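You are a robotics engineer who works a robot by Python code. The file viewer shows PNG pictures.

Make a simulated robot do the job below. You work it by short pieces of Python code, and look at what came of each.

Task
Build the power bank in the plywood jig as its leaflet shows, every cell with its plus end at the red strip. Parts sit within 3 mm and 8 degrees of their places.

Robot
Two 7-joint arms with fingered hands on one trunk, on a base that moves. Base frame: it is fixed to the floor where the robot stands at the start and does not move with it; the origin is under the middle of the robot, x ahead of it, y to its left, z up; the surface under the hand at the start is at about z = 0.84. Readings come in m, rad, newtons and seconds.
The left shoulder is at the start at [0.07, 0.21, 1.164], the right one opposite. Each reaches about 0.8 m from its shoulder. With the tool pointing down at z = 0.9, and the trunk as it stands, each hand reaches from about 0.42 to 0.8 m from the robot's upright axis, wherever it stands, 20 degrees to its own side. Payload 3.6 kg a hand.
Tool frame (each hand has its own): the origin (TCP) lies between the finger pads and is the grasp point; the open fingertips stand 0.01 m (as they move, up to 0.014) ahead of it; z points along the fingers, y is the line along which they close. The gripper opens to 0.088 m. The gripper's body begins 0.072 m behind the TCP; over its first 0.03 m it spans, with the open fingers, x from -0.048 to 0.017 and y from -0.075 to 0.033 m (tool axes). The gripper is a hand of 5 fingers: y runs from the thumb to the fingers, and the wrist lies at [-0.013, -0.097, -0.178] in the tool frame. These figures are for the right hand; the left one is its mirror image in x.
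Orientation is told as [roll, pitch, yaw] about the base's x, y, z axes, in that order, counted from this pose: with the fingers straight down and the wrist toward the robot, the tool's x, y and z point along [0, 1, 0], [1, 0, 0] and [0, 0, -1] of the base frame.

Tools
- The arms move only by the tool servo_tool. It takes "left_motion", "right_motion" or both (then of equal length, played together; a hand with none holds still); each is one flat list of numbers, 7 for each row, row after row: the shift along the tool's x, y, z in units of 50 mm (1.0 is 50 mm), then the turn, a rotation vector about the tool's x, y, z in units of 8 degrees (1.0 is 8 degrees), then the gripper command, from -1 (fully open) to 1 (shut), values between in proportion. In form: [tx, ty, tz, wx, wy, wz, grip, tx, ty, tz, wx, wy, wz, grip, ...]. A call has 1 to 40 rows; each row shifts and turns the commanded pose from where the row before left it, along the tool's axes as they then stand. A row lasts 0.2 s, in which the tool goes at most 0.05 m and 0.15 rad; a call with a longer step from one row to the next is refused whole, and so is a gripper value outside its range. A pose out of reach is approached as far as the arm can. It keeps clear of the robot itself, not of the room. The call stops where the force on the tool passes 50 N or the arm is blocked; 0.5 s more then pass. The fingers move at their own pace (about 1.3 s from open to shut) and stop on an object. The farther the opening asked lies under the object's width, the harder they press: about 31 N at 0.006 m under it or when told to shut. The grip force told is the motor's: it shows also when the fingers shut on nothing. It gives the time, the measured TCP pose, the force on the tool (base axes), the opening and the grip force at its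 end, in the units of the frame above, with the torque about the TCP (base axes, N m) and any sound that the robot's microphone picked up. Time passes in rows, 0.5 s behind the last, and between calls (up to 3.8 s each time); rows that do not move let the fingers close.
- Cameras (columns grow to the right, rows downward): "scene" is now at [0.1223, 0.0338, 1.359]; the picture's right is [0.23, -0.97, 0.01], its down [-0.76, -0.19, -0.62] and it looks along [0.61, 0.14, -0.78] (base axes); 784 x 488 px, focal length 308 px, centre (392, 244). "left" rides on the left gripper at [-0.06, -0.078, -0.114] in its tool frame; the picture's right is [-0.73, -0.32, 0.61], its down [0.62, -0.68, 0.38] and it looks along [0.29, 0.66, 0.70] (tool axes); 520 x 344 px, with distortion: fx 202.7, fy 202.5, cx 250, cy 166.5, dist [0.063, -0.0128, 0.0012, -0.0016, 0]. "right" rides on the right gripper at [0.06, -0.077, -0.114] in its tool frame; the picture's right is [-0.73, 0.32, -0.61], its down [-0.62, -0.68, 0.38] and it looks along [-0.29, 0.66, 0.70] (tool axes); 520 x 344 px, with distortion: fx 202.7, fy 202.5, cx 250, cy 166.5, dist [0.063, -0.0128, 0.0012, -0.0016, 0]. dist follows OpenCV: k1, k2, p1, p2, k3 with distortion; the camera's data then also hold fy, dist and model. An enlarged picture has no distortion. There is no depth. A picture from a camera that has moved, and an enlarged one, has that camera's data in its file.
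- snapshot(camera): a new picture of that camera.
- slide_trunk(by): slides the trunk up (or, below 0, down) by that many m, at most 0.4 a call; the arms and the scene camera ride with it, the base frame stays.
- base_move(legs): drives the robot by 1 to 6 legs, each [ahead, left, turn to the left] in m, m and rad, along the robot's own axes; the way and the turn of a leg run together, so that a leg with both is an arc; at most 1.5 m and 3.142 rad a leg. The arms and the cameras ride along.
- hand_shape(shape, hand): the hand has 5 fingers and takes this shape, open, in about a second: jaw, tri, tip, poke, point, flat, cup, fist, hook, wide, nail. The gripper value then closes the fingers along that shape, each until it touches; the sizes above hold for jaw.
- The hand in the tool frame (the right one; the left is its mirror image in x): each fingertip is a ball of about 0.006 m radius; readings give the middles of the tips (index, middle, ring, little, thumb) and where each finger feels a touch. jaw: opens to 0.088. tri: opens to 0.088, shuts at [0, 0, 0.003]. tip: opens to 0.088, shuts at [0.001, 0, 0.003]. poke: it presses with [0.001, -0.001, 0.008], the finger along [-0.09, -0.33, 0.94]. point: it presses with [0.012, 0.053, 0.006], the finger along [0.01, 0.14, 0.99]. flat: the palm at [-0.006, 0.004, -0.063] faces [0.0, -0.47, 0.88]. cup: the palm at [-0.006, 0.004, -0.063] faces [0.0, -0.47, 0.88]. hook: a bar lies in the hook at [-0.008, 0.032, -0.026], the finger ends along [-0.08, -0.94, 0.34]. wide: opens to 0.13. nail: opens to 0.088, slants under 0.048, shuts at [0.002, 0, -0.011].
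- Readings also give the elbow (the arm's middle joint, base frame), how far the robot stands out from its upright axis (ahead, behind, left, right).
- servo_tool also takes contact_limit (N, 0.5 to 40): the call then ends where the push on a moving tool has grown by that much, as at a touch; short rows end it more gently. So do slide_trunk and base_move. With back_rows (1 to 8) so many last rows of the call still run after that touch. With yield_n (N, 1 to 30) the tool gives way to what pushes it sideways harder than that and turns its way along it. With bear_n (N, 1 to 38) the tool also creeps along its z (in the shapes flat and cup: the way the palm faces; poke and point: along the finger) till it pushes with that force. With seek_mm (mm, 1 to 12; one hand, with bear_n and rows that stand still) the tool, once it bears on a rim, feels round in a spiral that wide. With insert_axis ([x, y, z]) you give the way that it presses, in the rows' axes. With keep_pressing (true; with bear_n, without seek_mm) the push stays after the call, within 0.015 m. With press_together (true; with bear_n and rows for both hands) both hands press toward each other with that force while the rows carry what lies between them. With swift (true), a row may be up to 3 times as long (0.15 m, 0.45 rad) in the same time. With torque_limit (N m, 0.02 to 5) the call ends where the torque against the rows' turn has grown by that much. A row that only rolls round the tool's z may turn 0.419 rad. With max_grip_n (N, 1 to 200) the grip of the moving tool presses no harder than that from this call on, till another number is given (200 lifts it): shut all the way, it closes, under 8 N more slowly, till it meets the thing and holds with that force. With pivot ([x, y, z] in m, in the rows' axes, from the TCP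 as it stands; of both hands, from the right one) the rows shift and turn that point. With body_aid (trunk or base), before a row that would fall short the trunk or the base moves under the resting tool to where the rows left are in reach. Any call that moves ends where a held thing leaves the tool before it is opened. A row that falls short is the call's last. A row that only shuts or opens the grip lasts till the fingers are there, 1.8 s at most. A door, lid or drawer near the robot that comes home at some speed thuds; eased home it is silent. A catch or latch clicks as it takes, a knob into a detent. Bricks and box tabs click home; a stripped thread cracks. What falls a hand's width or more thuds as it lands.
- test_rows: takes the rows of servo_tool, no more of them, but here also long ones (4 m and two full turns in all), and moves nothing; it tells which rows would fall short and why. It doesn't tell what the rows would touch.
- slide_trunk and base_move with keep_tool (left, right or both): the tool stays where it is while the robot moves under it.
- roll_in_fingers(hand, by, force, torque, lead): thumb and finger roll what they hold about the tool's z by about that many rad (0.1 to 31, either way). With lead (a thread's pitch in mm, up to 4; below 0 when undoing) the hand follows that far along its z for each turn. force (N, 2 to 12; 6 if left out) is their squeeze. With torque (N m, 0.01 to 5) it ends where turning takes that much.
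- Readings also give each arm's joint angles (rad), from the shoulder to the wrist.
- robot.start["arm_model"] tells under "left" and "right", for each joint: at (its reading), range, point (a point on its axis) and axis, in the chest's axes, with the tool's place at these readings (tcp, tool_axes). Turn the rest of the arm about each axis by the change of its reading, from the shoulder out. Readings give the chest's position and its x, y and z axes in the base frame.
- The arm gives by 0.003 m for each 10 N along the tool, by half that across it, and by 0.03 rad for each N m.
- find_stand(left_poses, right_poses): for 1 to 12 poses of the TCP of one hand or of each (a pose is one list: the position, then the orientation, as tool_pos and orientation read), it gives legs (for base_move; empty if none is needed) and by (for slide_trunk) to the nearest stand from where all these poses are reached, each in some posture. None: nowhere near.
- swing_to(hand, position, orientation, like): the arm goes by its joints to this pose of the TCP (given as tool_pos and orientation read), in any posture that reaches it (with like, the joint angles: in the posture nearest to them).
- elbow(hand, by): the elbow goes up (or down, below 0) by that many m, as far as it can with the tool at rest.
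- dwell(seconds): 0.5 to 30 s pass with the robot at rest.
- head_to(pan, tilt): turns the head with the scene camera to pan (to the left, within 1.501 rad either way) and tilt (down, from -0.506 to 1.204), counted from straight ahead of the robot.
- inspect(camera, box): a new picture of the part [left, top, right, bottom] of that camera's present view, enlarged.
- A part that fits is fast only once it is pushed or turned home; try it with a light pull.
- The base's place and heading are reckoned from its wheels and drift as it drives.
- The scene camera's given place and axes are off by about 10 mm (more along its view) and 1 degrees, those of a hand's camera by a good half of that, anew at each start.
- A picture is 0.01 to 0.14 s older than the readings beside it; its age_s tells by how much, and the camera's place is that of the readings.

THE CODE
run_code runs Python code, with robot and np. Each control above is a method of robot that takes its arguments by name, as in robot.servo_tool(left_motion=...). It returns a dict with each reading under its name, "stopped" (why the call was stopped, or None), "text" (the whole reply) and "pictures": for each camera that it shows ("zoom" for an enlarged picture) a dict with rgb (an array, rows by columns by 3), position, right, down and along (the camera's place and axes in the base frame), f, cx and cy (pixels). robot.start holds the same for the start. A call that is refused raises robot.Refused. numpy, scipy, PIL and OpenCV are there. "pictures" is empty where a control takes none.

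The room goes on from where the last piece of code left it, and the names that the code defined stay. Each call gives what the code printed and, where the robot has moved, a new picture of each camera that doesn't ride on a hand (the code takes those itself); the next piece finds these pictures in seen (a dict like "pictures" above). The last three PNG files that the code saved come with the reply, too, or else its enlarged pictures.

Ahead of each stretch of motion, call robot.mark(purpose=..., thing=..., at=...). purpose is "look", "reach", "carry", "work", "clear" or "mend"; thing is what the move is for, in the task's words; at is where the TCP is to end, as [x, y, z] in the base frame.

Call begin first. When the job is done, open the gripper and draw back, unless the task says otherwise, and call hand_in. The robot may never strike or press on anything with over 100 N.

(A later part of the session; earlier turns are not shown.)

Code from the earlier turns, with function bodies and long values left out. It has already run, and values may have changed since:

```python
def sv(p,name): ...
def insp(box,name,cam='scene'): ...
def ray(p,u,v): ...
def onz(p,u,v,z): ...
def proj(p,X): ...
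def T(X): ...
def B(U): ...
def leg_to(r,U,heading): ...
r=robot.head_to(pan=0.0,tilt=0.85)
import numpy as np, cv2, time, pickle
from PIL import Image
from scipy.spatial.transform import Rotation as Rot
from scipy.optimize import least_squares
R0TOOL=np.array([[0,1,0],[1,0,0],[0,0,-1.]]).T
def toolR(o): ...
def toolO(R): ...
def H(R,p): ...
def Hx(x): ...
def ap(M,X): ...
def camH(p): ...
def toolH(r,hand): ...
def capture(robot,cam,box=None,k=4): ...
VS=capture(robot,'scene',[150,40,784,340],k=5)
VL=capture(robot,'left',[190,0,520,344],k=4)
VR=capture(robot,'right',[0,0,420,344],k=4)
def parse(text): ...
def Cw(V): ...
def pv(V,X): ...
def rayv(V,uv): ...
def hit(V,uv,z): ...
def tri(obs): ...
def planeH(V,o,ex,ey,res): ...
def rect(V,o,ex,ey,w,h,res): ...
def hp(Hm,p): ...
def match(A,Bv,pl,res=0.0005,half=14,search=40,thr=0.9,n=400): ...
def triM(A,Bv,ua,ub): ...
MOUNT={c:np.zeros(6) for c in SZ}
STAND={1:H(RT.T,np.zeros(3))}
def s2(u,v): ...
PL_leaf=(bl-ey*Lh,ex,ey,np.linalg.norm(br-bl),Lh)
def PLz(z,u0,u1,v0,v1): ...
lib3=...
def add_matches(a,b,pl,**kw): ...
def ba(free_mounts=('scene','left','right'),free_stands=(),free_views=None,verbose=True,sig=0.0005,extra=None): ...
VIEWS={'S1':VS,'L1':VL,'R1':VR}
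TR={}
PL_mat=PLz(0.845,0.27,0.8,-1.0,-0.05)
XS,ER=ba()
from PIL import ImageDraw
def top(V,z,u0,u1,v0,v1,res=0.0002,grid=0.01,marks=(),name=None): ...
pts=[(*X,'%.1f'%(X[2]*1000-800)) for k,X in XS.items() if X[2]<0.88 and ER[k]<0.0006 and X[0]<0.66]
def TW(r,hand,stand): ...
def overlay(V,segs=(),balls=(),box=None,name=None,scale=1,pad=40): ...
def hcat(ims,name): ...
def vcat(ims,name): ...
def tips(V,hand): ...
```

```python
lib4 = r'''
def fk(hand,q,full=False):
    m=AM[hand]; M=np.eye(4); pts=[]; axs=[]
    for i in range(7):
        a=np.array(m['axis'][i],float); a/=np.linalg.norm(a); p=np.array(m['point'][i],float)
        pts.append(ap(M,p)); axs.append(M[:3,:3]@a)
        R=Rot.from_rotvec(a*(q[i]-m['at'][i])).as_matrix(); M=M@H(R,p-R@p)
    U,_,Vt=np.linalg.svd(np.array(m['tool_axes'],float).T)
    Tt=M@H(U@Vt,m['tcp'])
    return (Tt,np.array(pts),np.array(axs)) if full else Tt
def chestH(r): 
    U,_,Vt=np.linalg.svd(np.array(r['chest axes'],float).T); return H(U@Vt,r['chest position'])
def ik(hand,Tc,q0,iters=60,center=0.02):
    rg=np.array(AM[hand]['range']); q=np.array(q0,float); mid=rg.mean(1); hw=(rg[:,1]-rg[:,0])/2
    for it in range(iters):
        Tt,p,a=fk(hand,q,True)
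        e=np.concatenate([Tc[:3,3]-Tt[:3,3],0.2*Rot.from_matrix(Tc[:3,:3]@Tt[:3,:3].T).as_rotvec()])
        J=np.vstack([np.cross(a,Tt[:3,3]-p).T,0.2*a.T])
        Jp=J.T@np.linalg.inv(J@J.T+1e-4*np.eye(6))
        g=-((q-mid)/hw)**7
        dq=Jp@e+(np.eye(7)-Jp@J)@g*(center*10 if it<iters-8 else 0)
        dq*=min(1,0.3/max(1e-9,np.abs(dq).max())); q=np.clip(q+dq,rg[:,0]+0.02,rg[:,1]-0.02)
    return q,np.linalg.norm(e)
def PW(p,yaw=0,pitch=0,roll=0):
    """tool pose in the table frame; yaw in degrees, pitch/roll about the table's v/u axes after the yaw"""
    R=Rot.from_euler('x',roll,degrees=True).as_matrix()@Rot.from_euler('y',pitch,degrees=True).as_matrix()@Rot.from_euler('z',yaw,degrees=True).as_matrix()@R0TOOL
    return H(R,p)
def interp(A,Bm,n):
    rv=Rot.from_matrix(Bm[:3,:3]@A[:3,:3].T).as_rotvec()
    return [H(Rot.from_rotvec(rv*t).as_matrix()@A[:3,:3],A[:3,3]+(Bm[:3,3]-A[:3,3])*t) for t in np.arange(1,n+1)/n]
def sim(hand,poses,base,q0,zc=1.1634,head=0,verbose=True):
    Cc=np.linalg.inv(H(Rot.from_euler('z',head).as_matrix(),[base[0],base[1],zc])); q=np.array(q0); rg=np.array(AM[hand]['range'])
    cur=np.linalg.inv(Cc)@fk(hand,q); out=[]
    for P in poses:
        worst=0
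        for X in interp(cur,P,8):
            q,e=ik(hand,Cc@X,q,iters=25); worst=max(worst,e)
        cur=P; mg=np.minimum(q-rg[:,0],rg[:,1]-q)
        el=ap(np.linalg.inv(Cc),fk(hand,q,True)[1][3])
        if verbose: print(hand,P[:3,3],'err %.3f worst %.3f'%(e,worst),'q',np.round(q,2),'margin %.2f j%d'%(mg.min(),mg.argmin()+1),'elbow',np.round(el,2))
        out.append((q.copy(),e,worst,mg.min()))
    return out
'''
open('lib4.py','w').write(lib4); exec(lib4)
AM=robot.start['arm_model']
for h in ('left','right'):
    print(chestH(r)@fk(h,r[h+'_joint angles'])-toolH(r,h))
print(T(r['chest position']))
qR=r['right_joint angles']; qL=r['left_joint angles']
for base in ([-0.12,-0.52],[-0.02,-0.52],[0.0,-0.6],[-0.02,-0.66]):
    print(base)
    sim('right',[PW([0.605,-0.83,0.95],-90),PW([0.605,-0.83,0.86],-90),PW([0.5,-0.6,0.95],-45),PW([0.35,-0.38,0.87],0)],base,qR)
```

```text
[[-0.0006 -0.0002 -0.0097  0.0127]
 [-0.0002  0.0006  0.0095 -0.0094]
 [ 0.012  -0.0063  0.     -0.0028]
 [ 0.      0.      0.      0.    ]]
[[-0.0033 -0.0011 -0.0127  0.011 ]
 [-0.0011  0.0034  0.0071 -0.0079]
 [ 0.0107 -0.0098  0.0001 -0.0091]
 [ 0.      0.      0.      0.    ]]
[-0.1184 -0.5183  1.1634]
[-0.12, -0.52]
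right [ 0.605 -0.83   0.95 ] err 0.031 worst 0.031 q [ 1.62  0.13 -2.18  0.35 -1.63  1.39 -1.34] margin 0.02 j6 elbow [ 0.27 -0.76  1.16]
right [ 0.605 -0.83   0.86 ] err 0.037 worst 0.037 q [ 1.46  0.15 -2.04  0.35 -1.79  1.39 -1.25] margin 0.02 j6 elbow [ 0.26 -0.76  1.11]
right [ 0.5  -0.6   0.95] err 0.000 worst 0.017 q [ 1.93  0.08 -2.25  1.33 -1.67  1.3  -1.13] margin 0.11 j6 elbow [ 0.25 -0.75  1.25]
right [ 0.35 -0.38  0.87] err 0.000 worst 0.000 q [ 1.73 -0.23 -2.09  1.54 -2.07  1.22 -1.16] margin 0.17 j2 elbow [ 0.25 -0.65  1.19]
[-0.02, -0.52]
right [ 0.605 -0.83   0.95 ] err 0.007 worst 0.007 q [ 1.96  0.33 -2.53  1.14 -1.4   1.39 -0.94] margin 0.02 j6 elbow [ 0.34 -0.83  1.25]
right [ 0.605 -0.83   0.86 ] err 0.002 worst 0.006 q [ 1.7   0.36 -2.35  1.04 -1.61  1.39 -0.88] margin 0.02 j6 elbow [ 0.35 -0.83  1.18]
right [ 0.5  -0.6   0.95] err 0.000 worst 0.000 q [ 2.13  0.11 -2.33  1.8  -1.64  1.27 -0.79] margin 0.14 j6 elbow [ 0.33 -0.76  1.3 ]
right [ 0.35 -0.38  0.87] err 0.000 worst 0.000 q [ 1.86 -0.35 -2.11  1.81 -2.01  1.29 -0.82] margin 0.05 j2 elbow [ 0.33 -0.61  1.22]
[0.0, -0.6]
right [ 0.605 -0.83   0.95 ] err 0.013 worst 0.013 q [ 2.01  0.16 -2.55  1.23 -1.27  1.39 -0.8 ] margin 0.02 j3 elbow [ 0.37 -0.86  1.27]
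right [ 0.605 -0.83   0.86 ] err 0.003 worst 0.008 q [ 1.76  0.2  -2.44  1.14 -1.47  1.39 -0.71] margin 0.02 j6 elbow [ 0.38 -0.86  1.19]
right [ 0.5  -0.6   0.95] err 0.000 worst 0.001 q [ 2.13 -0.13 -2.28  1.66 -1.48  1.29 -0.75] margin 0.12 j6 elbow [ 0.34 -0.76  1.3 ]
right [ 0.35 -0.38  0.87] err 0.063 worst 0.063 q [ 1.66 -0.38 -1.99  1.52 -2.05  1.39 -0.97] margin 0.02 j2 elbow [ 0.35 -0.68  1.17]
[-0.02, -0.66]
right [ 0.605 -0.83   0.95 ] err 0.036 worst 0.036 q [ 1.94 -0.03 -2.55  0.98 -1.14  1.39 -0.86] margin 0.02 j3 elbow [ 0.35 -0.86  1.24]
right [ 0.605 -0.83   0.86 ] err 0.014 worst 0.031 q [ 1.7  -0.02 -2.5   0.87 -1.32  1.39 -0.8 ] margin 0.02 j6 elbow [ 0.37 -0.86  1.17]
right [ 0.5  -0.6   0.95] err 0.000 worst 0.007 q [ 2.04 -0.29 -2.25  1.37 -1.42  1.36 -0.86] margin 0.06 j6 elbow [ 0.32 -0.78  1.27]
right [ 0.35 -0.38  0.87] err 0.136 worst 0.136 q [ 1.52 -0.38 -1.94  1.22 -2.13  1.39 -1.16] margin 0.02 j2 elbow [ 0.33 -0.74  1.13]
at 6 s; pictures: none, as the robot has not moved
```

```python
lib5 = r'''
def rodr(a,t):
    K=np.array([[0,-a[2],a[1]],[a[2],0,-a[0]],[-a[1],a[0],0]])
    return np.eye(3)+np.sin(t)[:,None,None]*K+(1-np.cos(t))[:,None,None]*(K@K)
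def fkb(hand,q):
    m=AM[hand]; N=len(q); R=np.tile(np.eye(3),(N,1,1)); t=np.zeros((N,3)); P=[];A=[]
    for i in range(7):
        a=np.array(m['axis'][i],float); a/=np.linalg.norm(a); p=np.array(m['point'][i],float)
        P.append(R@p+t); A.append(R@a); Ri=rodr(a,q[:,i]-m['at'][i])
        t=t+np.einsum('nij,nj->ni',R,p-Ri@p); R=R@Ri
    U,_,Vt=np.linalg.svd(np.array(m['tool_axes'],float).T)
    return R@(U@Vt),R@np.array(m['tcp'])+t,np.stack(P,1),np.stack(A,1)
def ikb(hand,Ts,q0,iters=50,gain=0.15):
    rg=np.array(AM[hand]['range']); mid=rg.mean(1); hw=(rg[:,1]-rg[:,0])/2
    q=np.tile(np.array(q0,float),(len(Ts),1)) if np.ndim(q0)==1 else q0.copy()
    for it in range(iters):
        R,t,P,A=fkb(hand,q)
        e=np.concatenate([Ts[:,:3,3]-t,0.2*Rot.from_matrix(Ts[:,:3,:3]@R.transpose(0,2,1)).as_rotvec()],1)
        J=np.concatenate([np.cross(A,t[:,None]-P),0.2*A],2).transpose(0,2,1)
        Jp=J.transpose(0,2,1)@np.linalg.inv(J@J.transpose(0,2,1)+1e-4*np.eye(6))
        g=-((q-mid)/hw)**9/hw*(gain if it<iters-6 else 0)
        dq=np.einsum('nij,nj->ni',Jp,e)+np.einsum('nij,nj->ni',np.eye(7)-Jp@J,g)
        dq*=np.minimum(1,0.3/np.maximum(1e-9,np.abs(dq).max(1)))[:,None]; q=np.clip(q+dq,rg[:,0],rg[:,1])
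    mg=np.minimum(q-rg[:,0],rg[:,1]-q); mg[:,3]=np.minimum(mg[:,3],q[:,3]-0.45)
    en=np.linalg.norm(e,axis=1)
    return q,np.where(en<0.002,mg.min(1),-en*5-0.01),P[:,3]
def scan(hand,poses,bases,q0):
    Ts=np.array([np.linalg.inv(H(Rot.from_euler('z',b[3] if len(b)>3 else 0).as_matrix(),b[:3]))@P for b in bases for P in poses])
    q,m,el=ikb(hand,Ts,q0); return m.reshape(len(bases),len(poses)),q.reshape(len(bases),len(poses),7)
'''
open('lib5.py','w').write(lib5); exec(lib5)
import itertools
bases=[(u,v,z) for u in(-0.16,-0.12,-0.08,-0.04,0.0,0.04) for v in np.arange(-1.0,0.01,0.1) for z in (1.1,1.163,1.23,1.3,1.37)]
def best(hand,poses,q0,n=6,bases=bases):
    m,q=scan(hand,poses,bases,q0); o=np.argsort(-m.min(1))[:n]
    for i in o: print(hand,np.round(bases[i],2),np.round(m[i],2))
    print()
trayp=[PW([0.605,-0.83,0.93],-90),PW([0.605,-0.83,0.86],-90),PW([0.35,-0.38,0.87],0),PW([0.35,-0.38,0.93],0)]
best('right',trayp,qR); best('left',trayp,qL)
cp=lambda y:[PW([0.47,-0.2,0.86],y),PW([0.47,-0.44,0.86],y),PW([0.35,-0.22,0.87],y),PW([0.35,-0.37,0.87],y),PW([0.35,-0.37,0.93],y)]
best('right',cp(90),qR); best('right',cp(90)+cp(-90),qR); best('left',cp(-90),qL); best('left',cp(-90)+cp(90),qL)
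```

```text
right [ 0.   -0.4   1.23] [0.09 0.12 0.13 0.19]
right [ 0.  -0.4  1.3] [0.12 0.18 0.09 0.12]
right [ 0.04 -0.4   1.23] [0.08 0.12 0.08 0.12]
right [-0.04 -0.5   1.23] [0.05 0.07 0.11 0.11]
right [ 0.   -0.4   1.16] [0.05 0.09 0.2  0.19]
right [ 0.  -0.5  1.3] [0.09 0.11 0.06 0.04]

left [ 0.04 -1.    1.1 ] [ 0.   -0.18  0.19  0.1 ]
left [ 0.04 -0.9   1.1 ] [-0.21 -0.44  0.19  0.11]
left [ 0.  -1.   1.1] [-0.2  -0.46  0.23  0.14]
left [ 0.04 -1.    1.16] [-0.16 -0.52  0.27  0.2 ]
left [ 0.  -0.9  1.1] [-0.5  -0.7   0.23  0.14]
left [ 0.04 -0.9   1.16] [-0.41 -0.71  0.27  0.2 ]

right [ 0.04 -0.5   1.1 ] [-0.49 -0.36  0.11  0.3   0.26]
right [ 0.04 -0.4   1.1 ] [-0.3  -0.55  0.31  0.17  0.13]
right [ 0.04 -0.5   1.16] [-0.61 -0.39  0.1   0.35  0.31]
right [ 0.04 -0.4   1.16] [-0.34 -0.62  0.35  0.23  0.17]
right [ 0.  -0.4  1.1] [-0.5  -0.68  0.12 -0.02 -0.06]
right [ 0.04 -0.4   1.23] [-0.44 -0.7   0.36  0.29  0.24]

right [ 0.04 -0.3   1.1 ] [-0.31 -0.81  0.26 -0.18 -0.2  -0.44  0.06 -0.22  0.18  0.15]
right [ 0.  -0.3  1.1] [-0.49 -0.9   0.07 -0.37 -0.32 -0.53  0.04 -0.23  0.16  0.13]
right [ 0.04 -0.3   1.16] [-0.34 -0.9   0.31  0.06 -0.17 -0.43  0.06 -0.23  0.17  0.18]
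right [-0.04 -0.3   1.1 ] [-0.66 -1.   -0.14 -0.5  -0.43 -0.67  0.02 -0.26  0.14  0.11]
right [ 0.   -0.3   1.16] [-0.55 -1.    0.14 -0.16 -0.37 -0.52  0.05 -0.23  0.16  0.16]
right [ 0.04 -0.3   1.23] [-0.41 -1.02  0.35  0.18  0.08 -0.46  0.06 -0.25  0.15  0.17]

left [ 0.04 -0.5   1.1 ] [0.29 0.03 0.15 0.04 0.02]
left [ 0.  -0.6  1.1] [0.14 0.07 0.01 0.28 0.27]
left [ 0.04 -0.6   1.16] [0.1  0.   0.09 0.22 0.15]
left [-0.04 -0.6   1.1 ] [-0.03  0.    0.05  0.37  0.41]
left [ 0.  -0.5  1.1] [ 0.16 -0.04  0.26  0.18  0.17]
left [ 0.04 -0.6   1.1 ] [ 0.23  0.15 -0.05  0.15  0.13]

left [ 0.04 -0.7   1.16] [-0.12  0.08 -0.06  0.17  0.05  0.3  -0.03  0.19 -0.11 -0.11]
left [ 0.  -0.7  1.1] [-0.21  0.14 -0.23  0.11 -0.03  0.29 -0.05  0.28  0.09  0.07]
left [ 0.04 -0.6   1.1 ] [ 0.23  0.15 -0.05  0.15  0.13  0.2  -0.3   0.   -0.23 -0.09]
left [ 0.  -0.6  1.1] [ 0.14  0.07  0.01  0.28  0.27  0.17 -0.36  0.13 -0.13 -0.08]
left [ 0.04 -0.7   1.1 ] [ 0.    0.25 -0.36  0.05 -0.08  0.29 -0.02  0.19 -0.11 -0.16]
left [ 0.04 -0.6   1.16] [ 0.1   0.    0.09  0.22  0.15  0.2  -0.39  0.02 -0.39 -0.24]
at 6 s; pictures: none, as the robot has not moved
```

```python
rng=np.random.default_rng(0)
for hand,y in (('right',-0.15),('left',0.15)):
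    rg=np.array(AM[hand]['range']); q0=rng.uniform(rg[:,0],rg[:,1],(60,7))
    Tc=np.linalg.inv(H(np.eye(3),[0,0,1.2]))@PW([0.5,y,0.9],0)
    q,m,el=ikb(hand,np.tile(Tc,(60,1,1)),q0,iters=150)
    o=np.argsort(-m); seenq=[]
    for i in o:
        if m[i]>0 and all(np.abs(q[i]-s).max()>0.7 for s in seenq): seenq.append(q[i]); print(hand,np.round(q[i],2),'%.2f'%m[i],np.round(el[i],2))
qR2=[1.6,0.9,-1.43,1.98,1.09,-1.38,1.06]
best('right',trayp,qR2); best('right',cp(90),qR2); best('right',cp(90)+cp(-90),qR2)
```

```text
right [ 1.66  0.76 -2.09  2.09 -2.47  1.12 -1.47] 0.30 [ 0.32 -0.41  0.  ]
right [ 1.63  0.77 -2.04  2.09  0.67 -1.14  1.64] 0.28 [ 0.32 -0.42 -0.01]
left [ 1.6   0.85 -2.03  2.1  -2.49  1.09 -1.54] 0.32 [ 0.3   0.41 -0.  ]
left [ 1.56  0.86 -1.98  2.1   0.64 -1.11  1.57] 0.30 [ 0.3   0.41 -0.01]
right [ 0.   -0.4   1.23] [0.08 0.11 0.1  0.16]
right [ 0.   -0.5   1.23] [0.07 0.09 0.05 0.06]
right [ 0.   -0.4   1.16] [0.05 0.09 0.17 0.19]
right [-0.04 -0.5   1.23] [0.05 0.06 0.11 0.12]
right [ 0.04 -0.4   1.23] [0.07 0.11 0.04 0.11]
right [ 0.  -0.4  1.3] [0.11 0.16 0.04 0.09]

right [ 0.   -0.2   1.37] [0.69 0.59 0.52 0.63 0.57]
right [ 0.04 -0.1   1.37] [0.74 0.5  0.51 0.75 0.56]
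right [-0.04 -0.2   1.3 ] [0.69 0.46 0.68 0.68 0.53]
right [ 0.04 -0.3   1.37] [0.47 0.8  0.55 0.53 0.46]
right [ 0.04 -0.2   1.37] [0.61 0.7  0.55 0.54 0.45]
right [-0.04 -0.3   1.3 ] [0.44 0.59 0.65 0.69 0.54]

right [-0.08 -0.1   1.16] [ 0.4   0.14  0.54  0.38  0.27  0.03  0.07 -0.02  0.   -0.03]
right [-0.12 -0.1   1.23] [ 0.38 -0.02  0.6   0.43  0.34 -0.03  0.1   0.03  0.04  0.  ]
right [-0.12 -0.1   1.16] [ 0.33  0.05  0.49  0.33  0.24 -0.04  0.07  0.03  0.   -0.02]
right [-0.04 -0.2   1.1 ] [ 0.43  0.25  0.4   0.34  0.31 -0.06  0.    0.02 -0.03  0.03]
right [-0.08 -0.1   1.1 ] [ 0.33  0.09  0.43  0.27  0.16  0.    0.    0.05 -0.03 -0.09]
right [-0.04 -0.1   1.1 ] [ 0.38  0.12  0.33  0.3   0.17  0.02  0.    0.   -0.05 -0.1 ]
at 6 s; pictures: none, as the robot has not moved
```

```python
qL2=[1.56,0.86,-1.98,2.1,0.64,-1.11,1.57]
bs=[(u,v,z) for u in(-0.14,-0.12,-0.1,-0.08,-0.06,-0.04,-0.02,0.0) for v in np.arange(-0.7,-0.39,0.03) for z in (1.163,1.2,1.23,1.26,1.3,1.34)]
cv=[-0.201,-0.235,-0.270,-0.304,-0.338,-0.372,-0.406,-0.441]
Lp=[PW([0.47,cv[i],z],90) for i in (1,6) for z in (0.856,0.91)]+[PW([0.47,cv[i],0.856],-90) for i in (0,7)]+[PW([0.35,v,z],-90) for v in(-0.22,-0.37) for z in (0.87,0.92)]+[PW([0.57,-0.32,0.86],0),PW([0.31,-0.3,0.88],0)]
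mL,_=scan('left',Lp,bs,qL2)
mR,_=scan('right',trayp,bs,qR)
for i in np.argsort(-np.minimum(mL.min(1),mR.min(1)))[:8]: print(np.round(bs[i],2),np.round(mL[i],2),np.round(mR[i],2))
print()
for i in np.argsort(-mL.min(1))[:8]: print(np.round(bs[i],2),np.round(mL[i],2),np.round(mR[i],2))
```

```text
[-0.04 -0.55  1.23] [0.09 0.06 0.08 0.05 0.36 0.13 0.52 0.42 0.01 0.46 0.65 0.05] [0.03 0.04 0.02 0.02]
[-0.04 -0.55  1.26] [0.1  0.08 0.1  0.06 0.36 0.15 0.34 0.48 0.01 0.   0.64 0.13] [ 0.04 -0.01  0.03  0.02]
[-0.06 -0.55  1.2 ] [0.09 0.05 0.06 0.03 0.2  0.16 0.44 0.34 0.06 0.49 0.66 0.03] [-0.02 -0.01  0.04  0.05]
[-0.06 -0.55  1.23] [0.1  0.08 0.09 0.05 0.3  0.17 0.34 0.41 0.05 0.51 0.65 0.1 ] [ 0.   -0.03  0.05  0.04]
[-0.06 -0.52  1.2 ] [ 0.09  0.04  0.06  0.04  0.34  0.14  0.5   0.4  -0.04  0.47  0.64  0.01] [0.   0.02 0.1  0.11]
[ 0.   -0.46  1.34] [ 0.1   0.07  0.06  0.04  0.3   0.08  0.12  0.22  0.05 -0.05  0.65  0.12] [ 0.12 -0.01  0.07  0.08]
[-0.06 -0.58  1.2 ] [0.09 0.06 0.07 0.03 0.13 0.19 0.38 0.28 0.14 0.52 0.65 0.07] [-0.04 -0.05 -0.05 -0.05]
[-0.06 -0.52  1.23] [ 0.1   0.07  0.08  0.05  0.36  0.15  0.34  0.47 -0.05 -0.03  0.66  0.08] [ 0.02 -0.02  0.1   0.1 ]

[-0.04 -0.58  1.3 ] [0.12 0.1  0.1  0.1  0.17 0.2  0.34 0.34 0.09 0.1  0.62 0.27] [ 0.02 -0.08 -0.04 -0.08]
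[-0.02 -0.61  1.3 ] [0.12 0.09 0.1  0.1  0.16 0.2  0.34 0.45 0.17 0.21 0.61 0.27] [ 0.04 -0.24 -0.25 -0.27]
[ 0.   -0.64  1.3 ] [0.12 0.08 0.09 0.08 0.12 0.2  0.32 0.4  0.31 0.3  0.59 0.29] [ 0.04  0.03 -0.5  -0.51]
[-0.08 -0.55  1.26] [0.11 0.09 0.08 0.07 0.14 0.23 0.37 0.44 0.08 0.09 0.64 0.23] [-0.07 -0.16  0.08  0.06]
[-0.06 -0.58  1.26] [0.11 0.09 0.1  0.07 0.18 0.22 0.35 0.4  0.13 0.14 0.63 0.21] [-0.04 -0.09 -0.03 -0.05]
[-0.04 -0.61  1.26] [0.11 0.08 0.1  0.07 0.15 0.21 0.34 0.35 0.2  0.19 0.61 0.2 ] [ 0.   -0.26 -0.23 -0.25]
[-0.04 -0.58  1.26] [0.1  0.08 0.1  0.07 0.27 0.18 0.34 0.42 0.1  0.09 0.63 0.16] [ 0.02 -0.1  -0.06 -0.09]
[-0.02 -0.58  1.34] [0.13 0.1  0.1  0.1  0.08 0.2  0.39 0.33 0.07 0.06 0.62 0.36] [ 0.05 -0.08 -0.05 -0.09]
at 6 s; pictures: none, as the robot has not moved
```

```python
def TY(a): return Hx(np.array([0,0,0,0,np.radians(a),0]))   # lean about the tool's closing axis
bs=[(u,v,z) for u in(-0.1,-0.08,-0.06,-0.04,-0.02) for v in (-0.58,-0.55,-0.52,-0.49) for z in (1.2,1.23,1.26,1.3)]
print((PW([0,0,0],-90)@TY(15))[:3,2],(PW([0,0,0],90)@TY(-15))[:3,2])
res={}
for t in (0,10,15):
    res['R',t],_=scan('right',[P@TY(t) for P in trayp],bs,qR)
    Lp=[PW([0.47,cv[i],z],90)@TY(-t) for i in (1,6) for z in (0.856,0.91)]+[PW([0.35,v,z],-90)@TY(-t) for v in(-0.24,-0.35) for z in (0.87,0.92)]+[PW([0.47,cv[i],0.856],-90) for i in (0,7)]+[PW([0.35,v,0.87],-90) for v in(-0.22,-0.37)]+[PW([0.57,-0.32,0.86],0),PW([0.31,-0.3,0.88],0)]
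    res['L',t],_=scan('left',Lp,bs,qL2)
for tr_,tl_ in ((10,0),(15,0),(15,10),(15,15)):
    print(tr_,tl_); mL=res['L',tl_]; mR=res['R',tr_]
    for i in np.argsort(-np.minimum(mL.min(1),mR.min(1)))[:4]: print(np.round(bs[i],2),np.round(mL[i],2),np.round(mR[i],2))
```

```text
[ 0.2588  0.     -0.9659] [ 0.2588 -0.     -0.9659]
10 0
[-0.06 -0.58  1.26] [0.11 0.09 0.1  0.07 0.34 0.44 0.18 0.19 0.18 0.22 0.35 0.13 0.63 0.21] [0.08 0.09 0.1  0.09]
[-0.04 -0.58  1.3 ] [0.12 0.1  0.1  0.1  0.36 0.34 0.15 0.17 0.17 0.2  0.34 0.09 0.62 0.27] [0.1  0.12 0.09 0.07]
[-0.04 -0.58  1.26] [0.1  0.08 0.1  0.07 0.34 0.46 0.17 0.16 0.27 0.18 0.34 0.1  0.63 0.16] [0.09 0.1  0.08 0.06]
[-0.06 -0.58  1.23] [0.1  0.08 0.09 0.05 0.32 0.38 0.19 0.54 0.2  0.2  0.43 0.14 0.64 0.13] [0.07 0.08 0.09 0.08]
15 0
[-0.04 -0.58  1.3 ] [0.12 0.1  0.1  0.1  0.36 0.34 0.15 0.17 0.17 0.2  0.34 0.09 0.62 0.27] [0.11 0.13 0.14 0.12]
[-0.06 -0.58  1.26] [0.11 0.09 0.1  0.07 0.34 0.44 0.18 0.19 0.18 0.22 0.35 0.13 0.63 0.21] [0.1  0.11 0.15 0.14]
[-0.04 -0.58  1.26] [0.1  0.08 0.1  0.07 0.34 0.46 0.17 0.16 0.27 0.18 0.34 0.1  0.63 0.16] [0.11 0.12 0.13 0.11]
[-0.02 -0.58  1.3 ] [0.11 0.09 0.1  0.09 0.33 0.33 0.13 0.14 0.32 0.16 0.34 0.06 0.62 0.23] [0.12 0.13 0.12 0.09]
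15 10
[-0.08 -0.58  1.23] [0.1  0.09 0.07 0.09 0.27 0.21 0.47 0.41 0.09 0.24 0.41 0.16 0.64 0.19] [0.09 0.1  0.17 0.16]
[-0.1  -0.52  1.2 ] [0.1  0.09 0.09 0.07 0.32 0.25 0.5  0.44 0.23 0.22 0.45 0.06 0.68 0.13] [0.09 0.08 0.24 0.25]
[-0.08 -0.55  1.2 ] [0.09 0.08 0.06 0.07 0.3  0.22 0.49 0.42 0.14 0.2  0.42 0.09 0.66 0.09] [0.09 0.1  0.22 0.24]
[-0.08 -0.58  1.2 ] [0.09 0.08 0.07 0.07 0.24 0.16 0.44 0.37 0.06 0.23 0.36 0.17 0.65 0.12] [0.08 0.09 0.17 0.16]
15 15
[-0.1  -0.49  1.2 ] [0.09 0.09 0.02 0.05 0.28 0.23 0.45 0.39 0.31 0.21 0.51 0.02 0.67 0.12] [0.1  0.08 0.23 0.25]
[-0.1  -0.55  1.2 ] [0.09 0.08 0.01 0.04 0.18 0.13 0.36 0.31 0.07 0.24 0.39 0.12 0.66 0.15] [0.08 0.06 0.24 0.25]
[-0.1  -0.52  1.2 ] [0.09 0.09 0.01 0.04 0.23 0.18 0.41 0.35 0.23 0.22 0.45 0.06 0.68 0.13] [0.09 0.08 0.24 0.25]
[-0.08 -0.58  1.23] [ 0.09  0.08 -0.05 -0.05  0.19  0.14  0.38  0.33  0.09  0.24  0.41  0.16  0.64  0.19] [0.09 0.1  0.17 0.16]
at 6 s; pictures: none, as the robot has not moved
```

```python
lg=leg_to(r,[-0.05,-0.57],r['robot x, y, heading'][2]); print(lg)
robot.mark(purpose='reach',thing='tray of the power bank',at=B([0.605,-0.83,0.95]).tolist())
r=robot.slide_trunk(by=0.10)
r=robot.base_move(legs=[lg])
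r=robot.head_to(pan=0.0,tilt=1.0); print(r['text'])
```

```text
[0.06947137986617694, -0.05281031853442812, 0.0]
time_s: 11.4
left_tool_pos: [0.4812, -0.1603, 1.2646]
left_orientation: [-0.005, 0.001, 0.311]
left_ft_force: [-0.2, 0.2, -0.4]
left_wrist_torque: [-0.01, 0.04, 0.0]
left_width: 0.0877
left_finger_force: 0.0
left_shape: jaw
left_fingertips: [[-0.0053, 0.0496, 0.0015], [0.0087, 0.0496, 0.0035], [0.0231, 0.0499, 0.0006], [0.0356, 0.0478, -0.0161], [0.0001, -0.05, 0.0013]]
left_joint angles: [-0.202, 2.173, 0.546, 2.079, 1.751, -1.049, 0.855]
left_elbow: [0.1041, -0.0847, 1.4409]
right_tool_pos: [0.6902, -0.5612, 1.1417]
right_orientation: [-0.002, -0.002, 0.314]
right_ft_force: [0.0, 0.2, -0.5]
right_wrist_torque: [0.0, 0.01, -0.02]
right_width: 0.0878
right_finger_force: 0.1
right_shape: jaw
right_fingertips: [[0.0046, 0.0498, 0.0019], [-0.0091, 0.0493, 0.003], [-0.023, 0.0501, -0.0001], [-0.0365, 0.0478, -0.0164], [0.0, -0.05, 0.0003]]
right_joint angles: [1.616, 0.906, -1.436, 1.986, -2.053, 1.408, -2.046]
right_elbow: [0.524, -0.8802, 1.2785]
trunk travel left (down, up): [-0.799, 0.141]
robot x, y, heading: [0.1192, -0.5584, 0.318]
stands out: [0.605, 0.267, 0.534, 0.5]
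chest position: [0.1242, -0.5572, 1.2638]
chest axes: [[0.9502, 0.3116, -0.0023], [-0.3116, 0.9502, -0.0003], [0.0021, 0.001, 1.0]]
head pan, tilt: [0.0, 1.002]
at 11 s; pictures: scene
```

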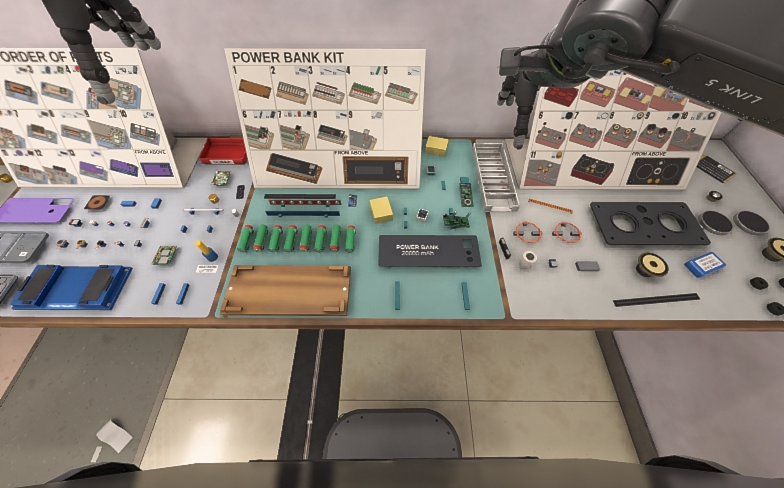

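```python
def rd(r): return {k:v for k,v in r.items() if k not in('pictures','text')}
CUR=2; STAND[2]=STAND[1].copy()
def cap(name,cam,box=None,k=4):
    V=capture(robot,cam,box,k); V['stand']=CUR; V['rd']=rd(r); VIEWS[name]=V; return V
cap('S2','scene',[160,45,720,325],6)
cap('L2','left',[220,0,520,344],4)
cap('R2','right',[0,0,400,344],4)
for a,b in (('S1','S2'),('S2','L2'),('S2','R2')):
    print(add_matches(a,b,PL_leaf,res=0.0006,search=40),add_matches(a,b,PL_mat,res=0.0006,search=40,n=800))
for b in ('L2','R2'):
    print(add_matches('S1',b,PL_leaf,res=0.0006,search=40),add_matches('S1',b,PL_mat,res=0.0006,search=40,n=800))
XS,ER=ba(free_stands=(2,),sig=0.002,verbose=False); XS,ER=ba(free_stands=(2,)); print(STAND[2]@np.linalg.inv(STAND[1]))
hcat([top(VIEWS['S2'],0.868,0.53,0.80,-0.9,-0.76,res=0.00025),top(VIEWS['R2'],0.868,0.53,0.80,-0.9,-0.76,res=0.00025)],'a.png')
```

```text
230 266
222 98
72 76
220 84
67 49
L1 290 med mrad 0.03 dx [-0.1  0.1 -0.2 -0.2 -0.3  0. ]
L2 624 med mrad 0.05 dx [ 0.  -0.   0.2 -0.3  0.2  0.4]
R1 109 med mrad 0.06 dx [ 0.   0.  -0.   0.4  0.1  0.4]
R2 264 med mrad 0.07 dx [-0.  -0.   0.   0.   0.8 -0.5]
S1 863 med mrad 0.05 dx [ 0.  -0.1  0.2 -0.1  0.   0.6]
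S2 873 med mrad 0.06 dx [ 0.   0.1 -0.1 -0.2  0.  -0.5]
scene [  2.   -1.5  15.5 -10.6   2.3   4.8] +- [3.  2.7 4.  4.6 4.5 4.5]
left [-1.7  3.7  2.7 -5.9 -1.9  4.9] +- [2.8 2.7 3.7 4.5 4.5 4.3]
right [ 2.3  2.1 -0.4  5.5 11.4 -1. ] +- [2.7 2.7 3.9 4.5 4.5 4.4]
[[ 1.      0.0018  0.      0.002 ]
 [-0.0018  1.      0.     -0.0001]
 [-0.     -0.      1.     -0.    ]
 [ 0.      0.      0.      1.    ]]
at 11 s; pictures: a.png
```

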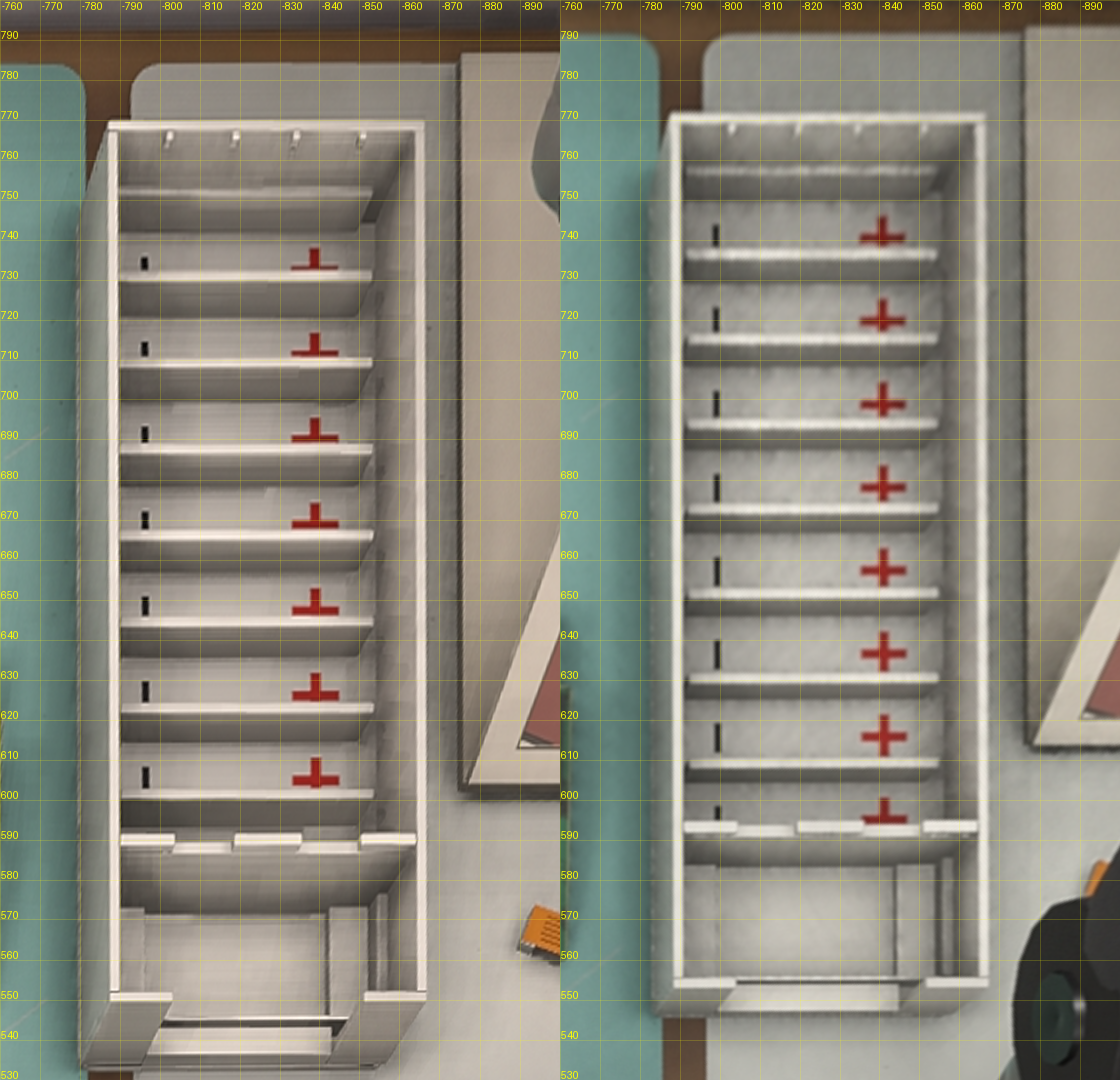

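```python
def tz(*obs):
    # obs: (view name, z of the top view, u mm, v mm)
    X,e=tri([(VIEWS[n],pv(VIEWS[n],np.array([u/1000,v/1000,z]))) for n,z,u,v in obs]); return np.round(X*1000,1),np.round(np.array(e)*1000,2)
print(tz(('S2',.868,769.7,-787),('R2',.868,771.7,-787.3)))
print(tz(('S2',.868,769.7,-866),('R2',.868,771.7,-866.5)))
print(tz(('S2',.868,549.8,-787.5),('R2',.868,553.2,-788.3)))
print(tz(('S2',.868,549.8,-866.6),('R2',.868,553.2,-867.2)))
print(tz(('S2',.868,605,-838.8),('R2',.868,615.7,-841)))
print(tz(('S2',.868,601.7,-853.5),('R2',.868,609.2,-854.7)))
print(tz(('S2',.868,603,-876),('R2',.868,613.8,-877.8)))
pts=[(*X,'%.1f'%(X[2]*1000-800)) for k,X in XS.items() if X[2]<0.88 and ER[k]<0.0004 and X[0]<0.8 and any(v.startswith('R') for v in TR[k])]
top(VIEWS['S2'],0.845,0.27,0.78,-1.0,-0.4,res=0.0004,grid=0,marks=pts,name='a.png')
```

```text
(array([ 777.2, -789.1,  861.8]), array([0.27, 0.27]))
(array([ 778.3, -869.8,  860.8]), array([0.04, 0.04]))
(array([ 555.9, -790.3,  860.5]), array([0.06, 0.06]))
(array([ 555.9, -870.6,  860.5]), array([0.07, 0.07]))
(array([ 630. , -851.9,  840.4]), array([0.04, 0.04]))
(array([ 618.6, -862.9,  849.2]), array([0.03, 0.03]))
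(array([ 627.9, -891.1,  840.5]), array([0.22, 0.22]))
at 11 s; pictures: a.png
```

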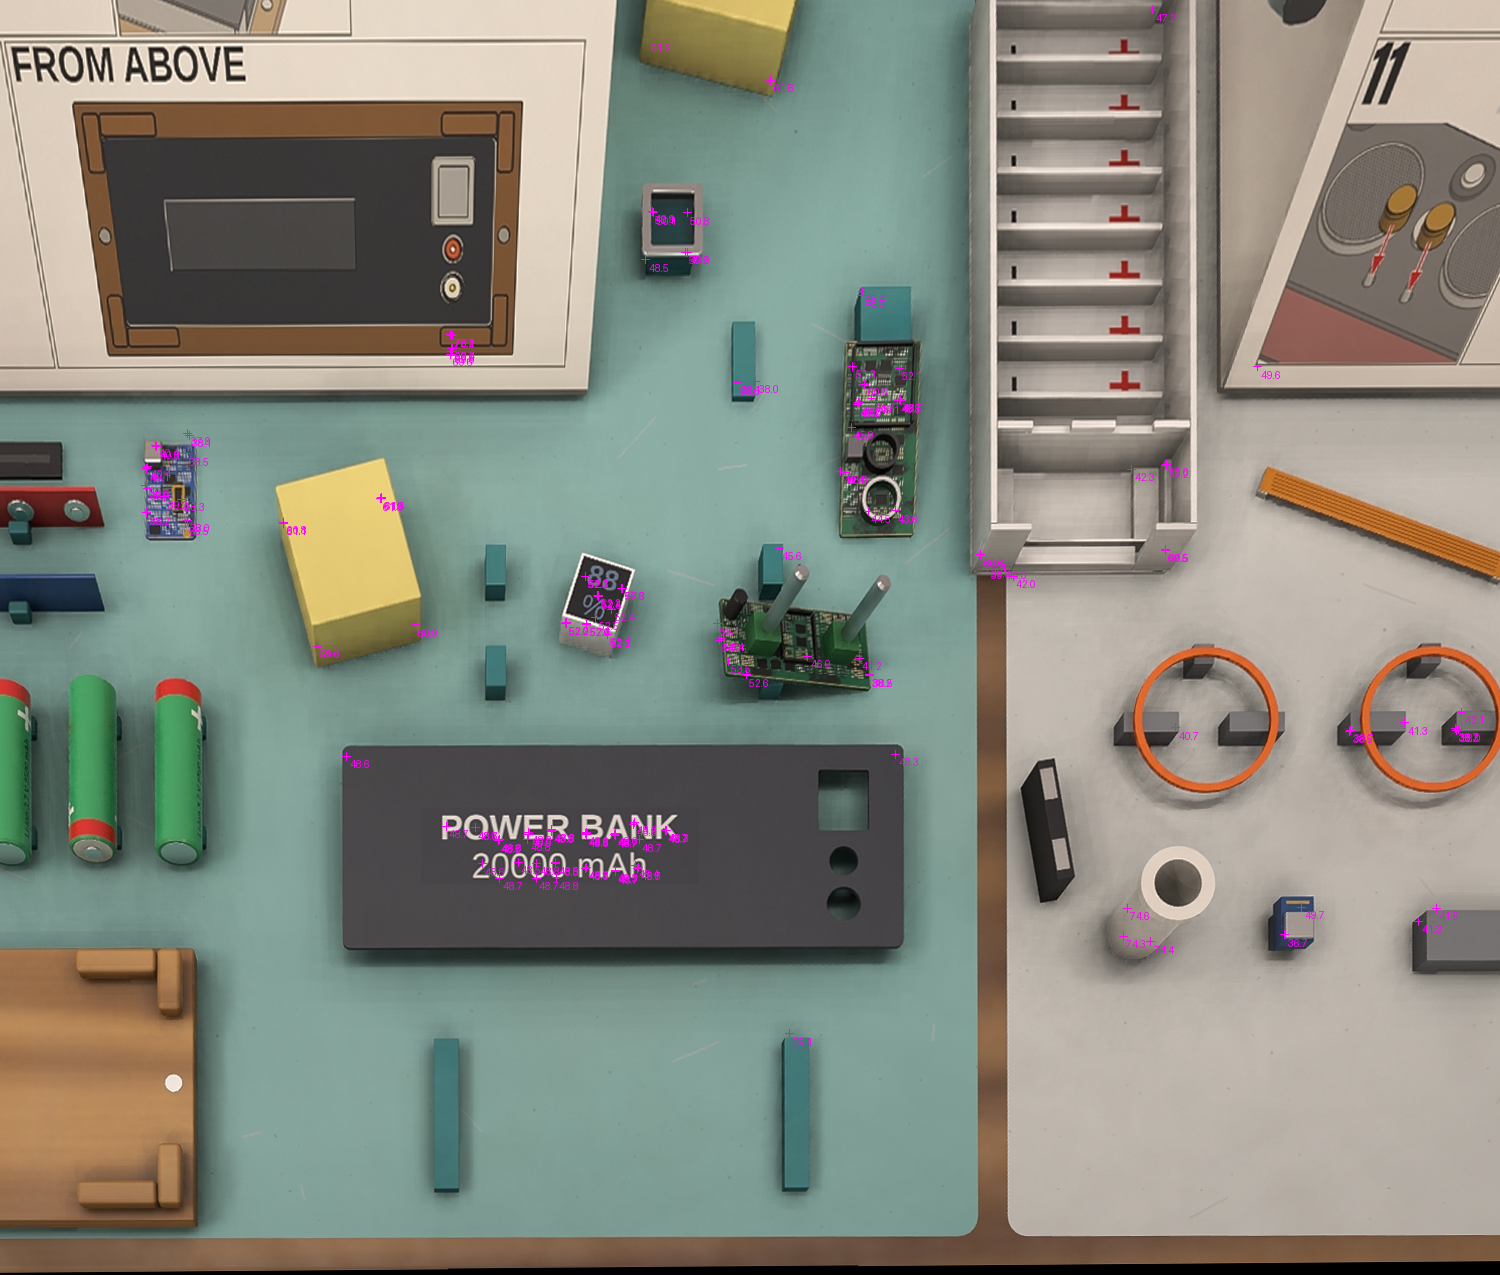

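```python
lib6 = r'''
def now(hand): return STAND[CUR]@toolH(r,hand)
def blend(A,Bm,t):
    rv=Rot.from_matrix(Bm[:3,:3]@A[:3,:3].T).as_rotvec()
    return H(Rot.from_rotvec(rv*t).as_matrix()@A[:3,:3],A[:3,3]+(Bm[:3,3]-A[:3,3])*t)
def dist(A,Bm,v,w): return max(np.linalg.norm(Bm[:3,3]-A[:3,3])/v,np.linalg.norm(Rot.from_matrix(Bm[:3,:3]@A[:3,:3].T).as_rotvec())/w)
def path(P0,wps,v=0.035,w=0.12,corner=0.02,ease=True,n=None):
    """poses, one per row, along the waypoints with rounded corners and soft start and end"""
    W=[P0]+list(wps); dense=[P0]
    for i in range(1,len(W)):
        L0=max(np.linalg.norm(W[i][:3,3]-W[i-1][:3,3]),1e-6)
        if i<len(W)-1 and corner>0:
            L1=max(np.linalg.norm(W[i+1][:3,3]-W[i][:3,3]),1e-6)
            a=blend(W[i],W[i-1],min(0.45,corner/L0)); b=blend(W[i],W[i+1],min(0.45,corner/L1)); s=dense[-1]
            dense+=[blend(s,a,t) for t in np.linspace(0,1,21)[1:]]
            dense+=[blend(blend(a,W[i],t),blend(W[i],b,t),t) for t in np.linspace(0,1,13)[1:]]
        else:
            s=dense[-1]; dense+=[blend(s,W[i],t) for t in np.linspace(0,1,21)[1:]]
    cum=np.concatenate([[0],np.cumsum([dist(a,b,v,w) for a,b in zip(dense,dense[1:])])]); Lt=cum[-1]
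    N=n or max(1,int(np.ceil(Lt+(1.6 if ease and Lt>1 else 0))))
    wt=np.ones(N)
    if ease and N>=4: wt[0]=0.55; wt[-1]=0.3; wt[-2]=0.65
    elif ease and N>=2: wt[-1]=0.6
    S=np.cumsum(wt)/wt.sum()*Lt; out=[]
    for s in S:
        j=min(max(np.searchsorted(cum,s)-1,0),len(dense)-2); out.append(blend(dense[j],dense[j+1],np.clip((s-cum[j])/max(cum[j+1]-cum[j],1e-9),0,1)))
    out[-1]=W[-1]
    return out
def rows(P0,poses,g):
    g=np.broadcast_to(g,(len(poses),)); out=[]; c=P0
    for P,gi in zip(poses,g):
        D=np.linalg.inv(c)@P
        out+=list(D[:3,3]/0.05)+list(Rot.from_matrix(D[:3,:3]).as_rotvec()/np.radians(8))+[float(np.clip(gi,-1,1))]; c=P
    return [float(x) for x in out]
def gv(hand,w): return 1-2*w/(0.13 if r[hand+'_shape']=='wide' else 0.088)
GRIP={'left':-1.,'right':-1.}
def show(hand,goal=None):
    P=now(hand); s='%s at %s rpy %s w %.1f f %.1f F %s'%(hand,np.round(P[:3,3]*1000,1),np.round(np.degrees(toolO(P[:3,:3])),1),r[hand+'_width']*1000,r[hand+'_finger_force'],np.round(STAND[CUR][:3,:3]@np.array(r[hand+'_ft_force']),1))
    if goal is not None: s+=' err %s mm %s deg'%(np.round((P[:3,3]-goal[:3,3])*1000,1),np.round(np.degrees(Rot.from_matrix(P[:3,:3]@goal[:3,:3].T).as_rotvec()),2))
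    print(s,'| stopped:',r['stopped'])
    for l in r['text'].split('\n'):
        k=l.split(': ')[0]
        if not (k.startswith(('left_','right_','chest','robot x','stands','head pan','trunk travel','time_s'))) or 'touch' in k: print('   ',l)
def play(hand,poses,g=None,**kw):
    global r
    if g is None: g=GRIP[hand]
    r=robot.servo_tool(**{hand+'_motion':rows(now(hand),poses,g)},**kw)
    GRIP[hand]=float(np.ravel(g)[-1]); show(hand,poses[-1]); return r
def go(hand,wps,g=None,v=0.035,w=0.12,corner=0.02,hold=0,**kw):
    ps=path(now(hand),wps,v,w,corner); ps+=[ps[-1]]*hold
    return play(hand,ps,g,**kw)
def test(hand,wps,v=0.035,w=0.12):
    ps=path(now(hand),wps,v,w)
    if len(ps)>40: ps=path(now(hand),wps,v,w,n=40)
    t=robot.test_rows(**{hand+'_motion':rows(now(hand),ps,GRIP[hand])}); print(len(ps),t['text']); return t
def mark(purpose,thing,P):
    p=P[:3,3] if np.shape(P)==(4,4) else np.array(P)
    robot.mark(purpose=purpose,thing=thing,at=[round(float(x),4) for x in ap(np.linalg.inv(STAND[CUR]),p)])
def up(P,dz): 
    Q=P.copy(); Q[2,3]+=dz; return Q
def sh(P,d):
    Q=P.copy(); Q[:3,3]+=np.array(d); return Q
'''
open('lib6.py','w').write(lib6); exec(lib6)
G=PW([0.615,-0.830,0.853],-90)@TY(12)
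test('right',[up(G,0.06)])
test('right',[up(G,0.06),G,up(G,0.07),PW([0.35,-0.371,0.93],0)@TY(12),PW([0.35,-0.371,0.865],0)@TY(12)]);
```

```text
15 every row is in reach
right fingertips at the last pose, as now bent (base frame): [[0.853, -0.653, 0.914], [0.841, -0.658, 0.91], [0.827, -0.662, 0.91], [0.811, -0.665, 0.923], [0.819, -0.56, 0.913]]
35 every row is in reach
right fingertips at the last pose, as now bent (base frame): [[0.487, -0.231, 0.866], [0.492, -0.243, 0.862], [0.496, -0.257, 0.862], [0.499, -0.273, 0.875], [0.394, -0.266, 0.866]]
at 11 s; pictures: scene
```

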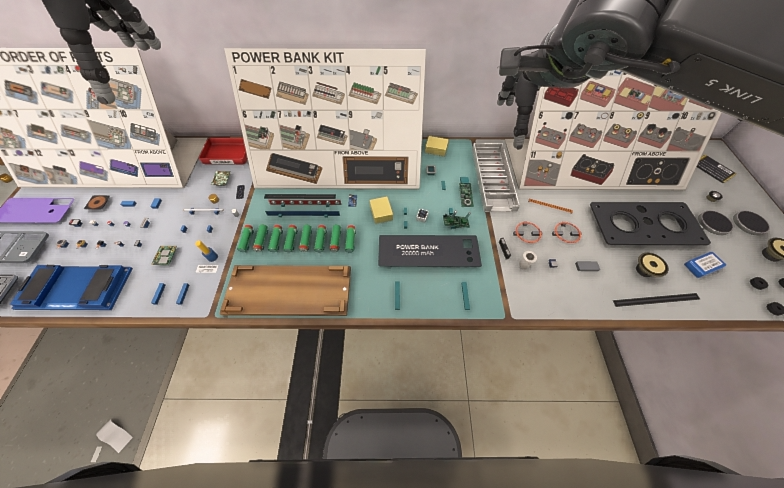

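```python
mark('reach','tray of the power bank',G)
r=robot.hand_shape(shape='wide',hand='right')
go('right',[up(G,0.06)],g=gv('right',0.094))
print(r['right_fingertips'],r['right_joint angles'])
V=cap('R3','right',[0,0,420,344],4)
Image.fromarray(V['img']).save('a.png')
```

```text
right at [ 614.7 -829.6  913.4] rpy [ 12.   -0.2 -89.9] w 94.7 f 0.0 F [-0.2 -0.2  0.6] err [-0.3  0.4  0.4] mm [-0.17 -0.03  0.12] deg | stopped: None
    right joints allow a turn about the tool's z of: [0.175, -2.618]
[[0.0055, 0.0502, 0.0018], [-0.0092, 0.0534, 0.0018], [-0.0238, 0.054, -0.0012], [-0.0358, 0.0511, -0.0175], [0.0, -0.0519, -0.001]] [1.466, 0.278, -2.128, 0.833, -1.908, 1.325, -0.738]
at 16 s; pictures: scene, a.png
```

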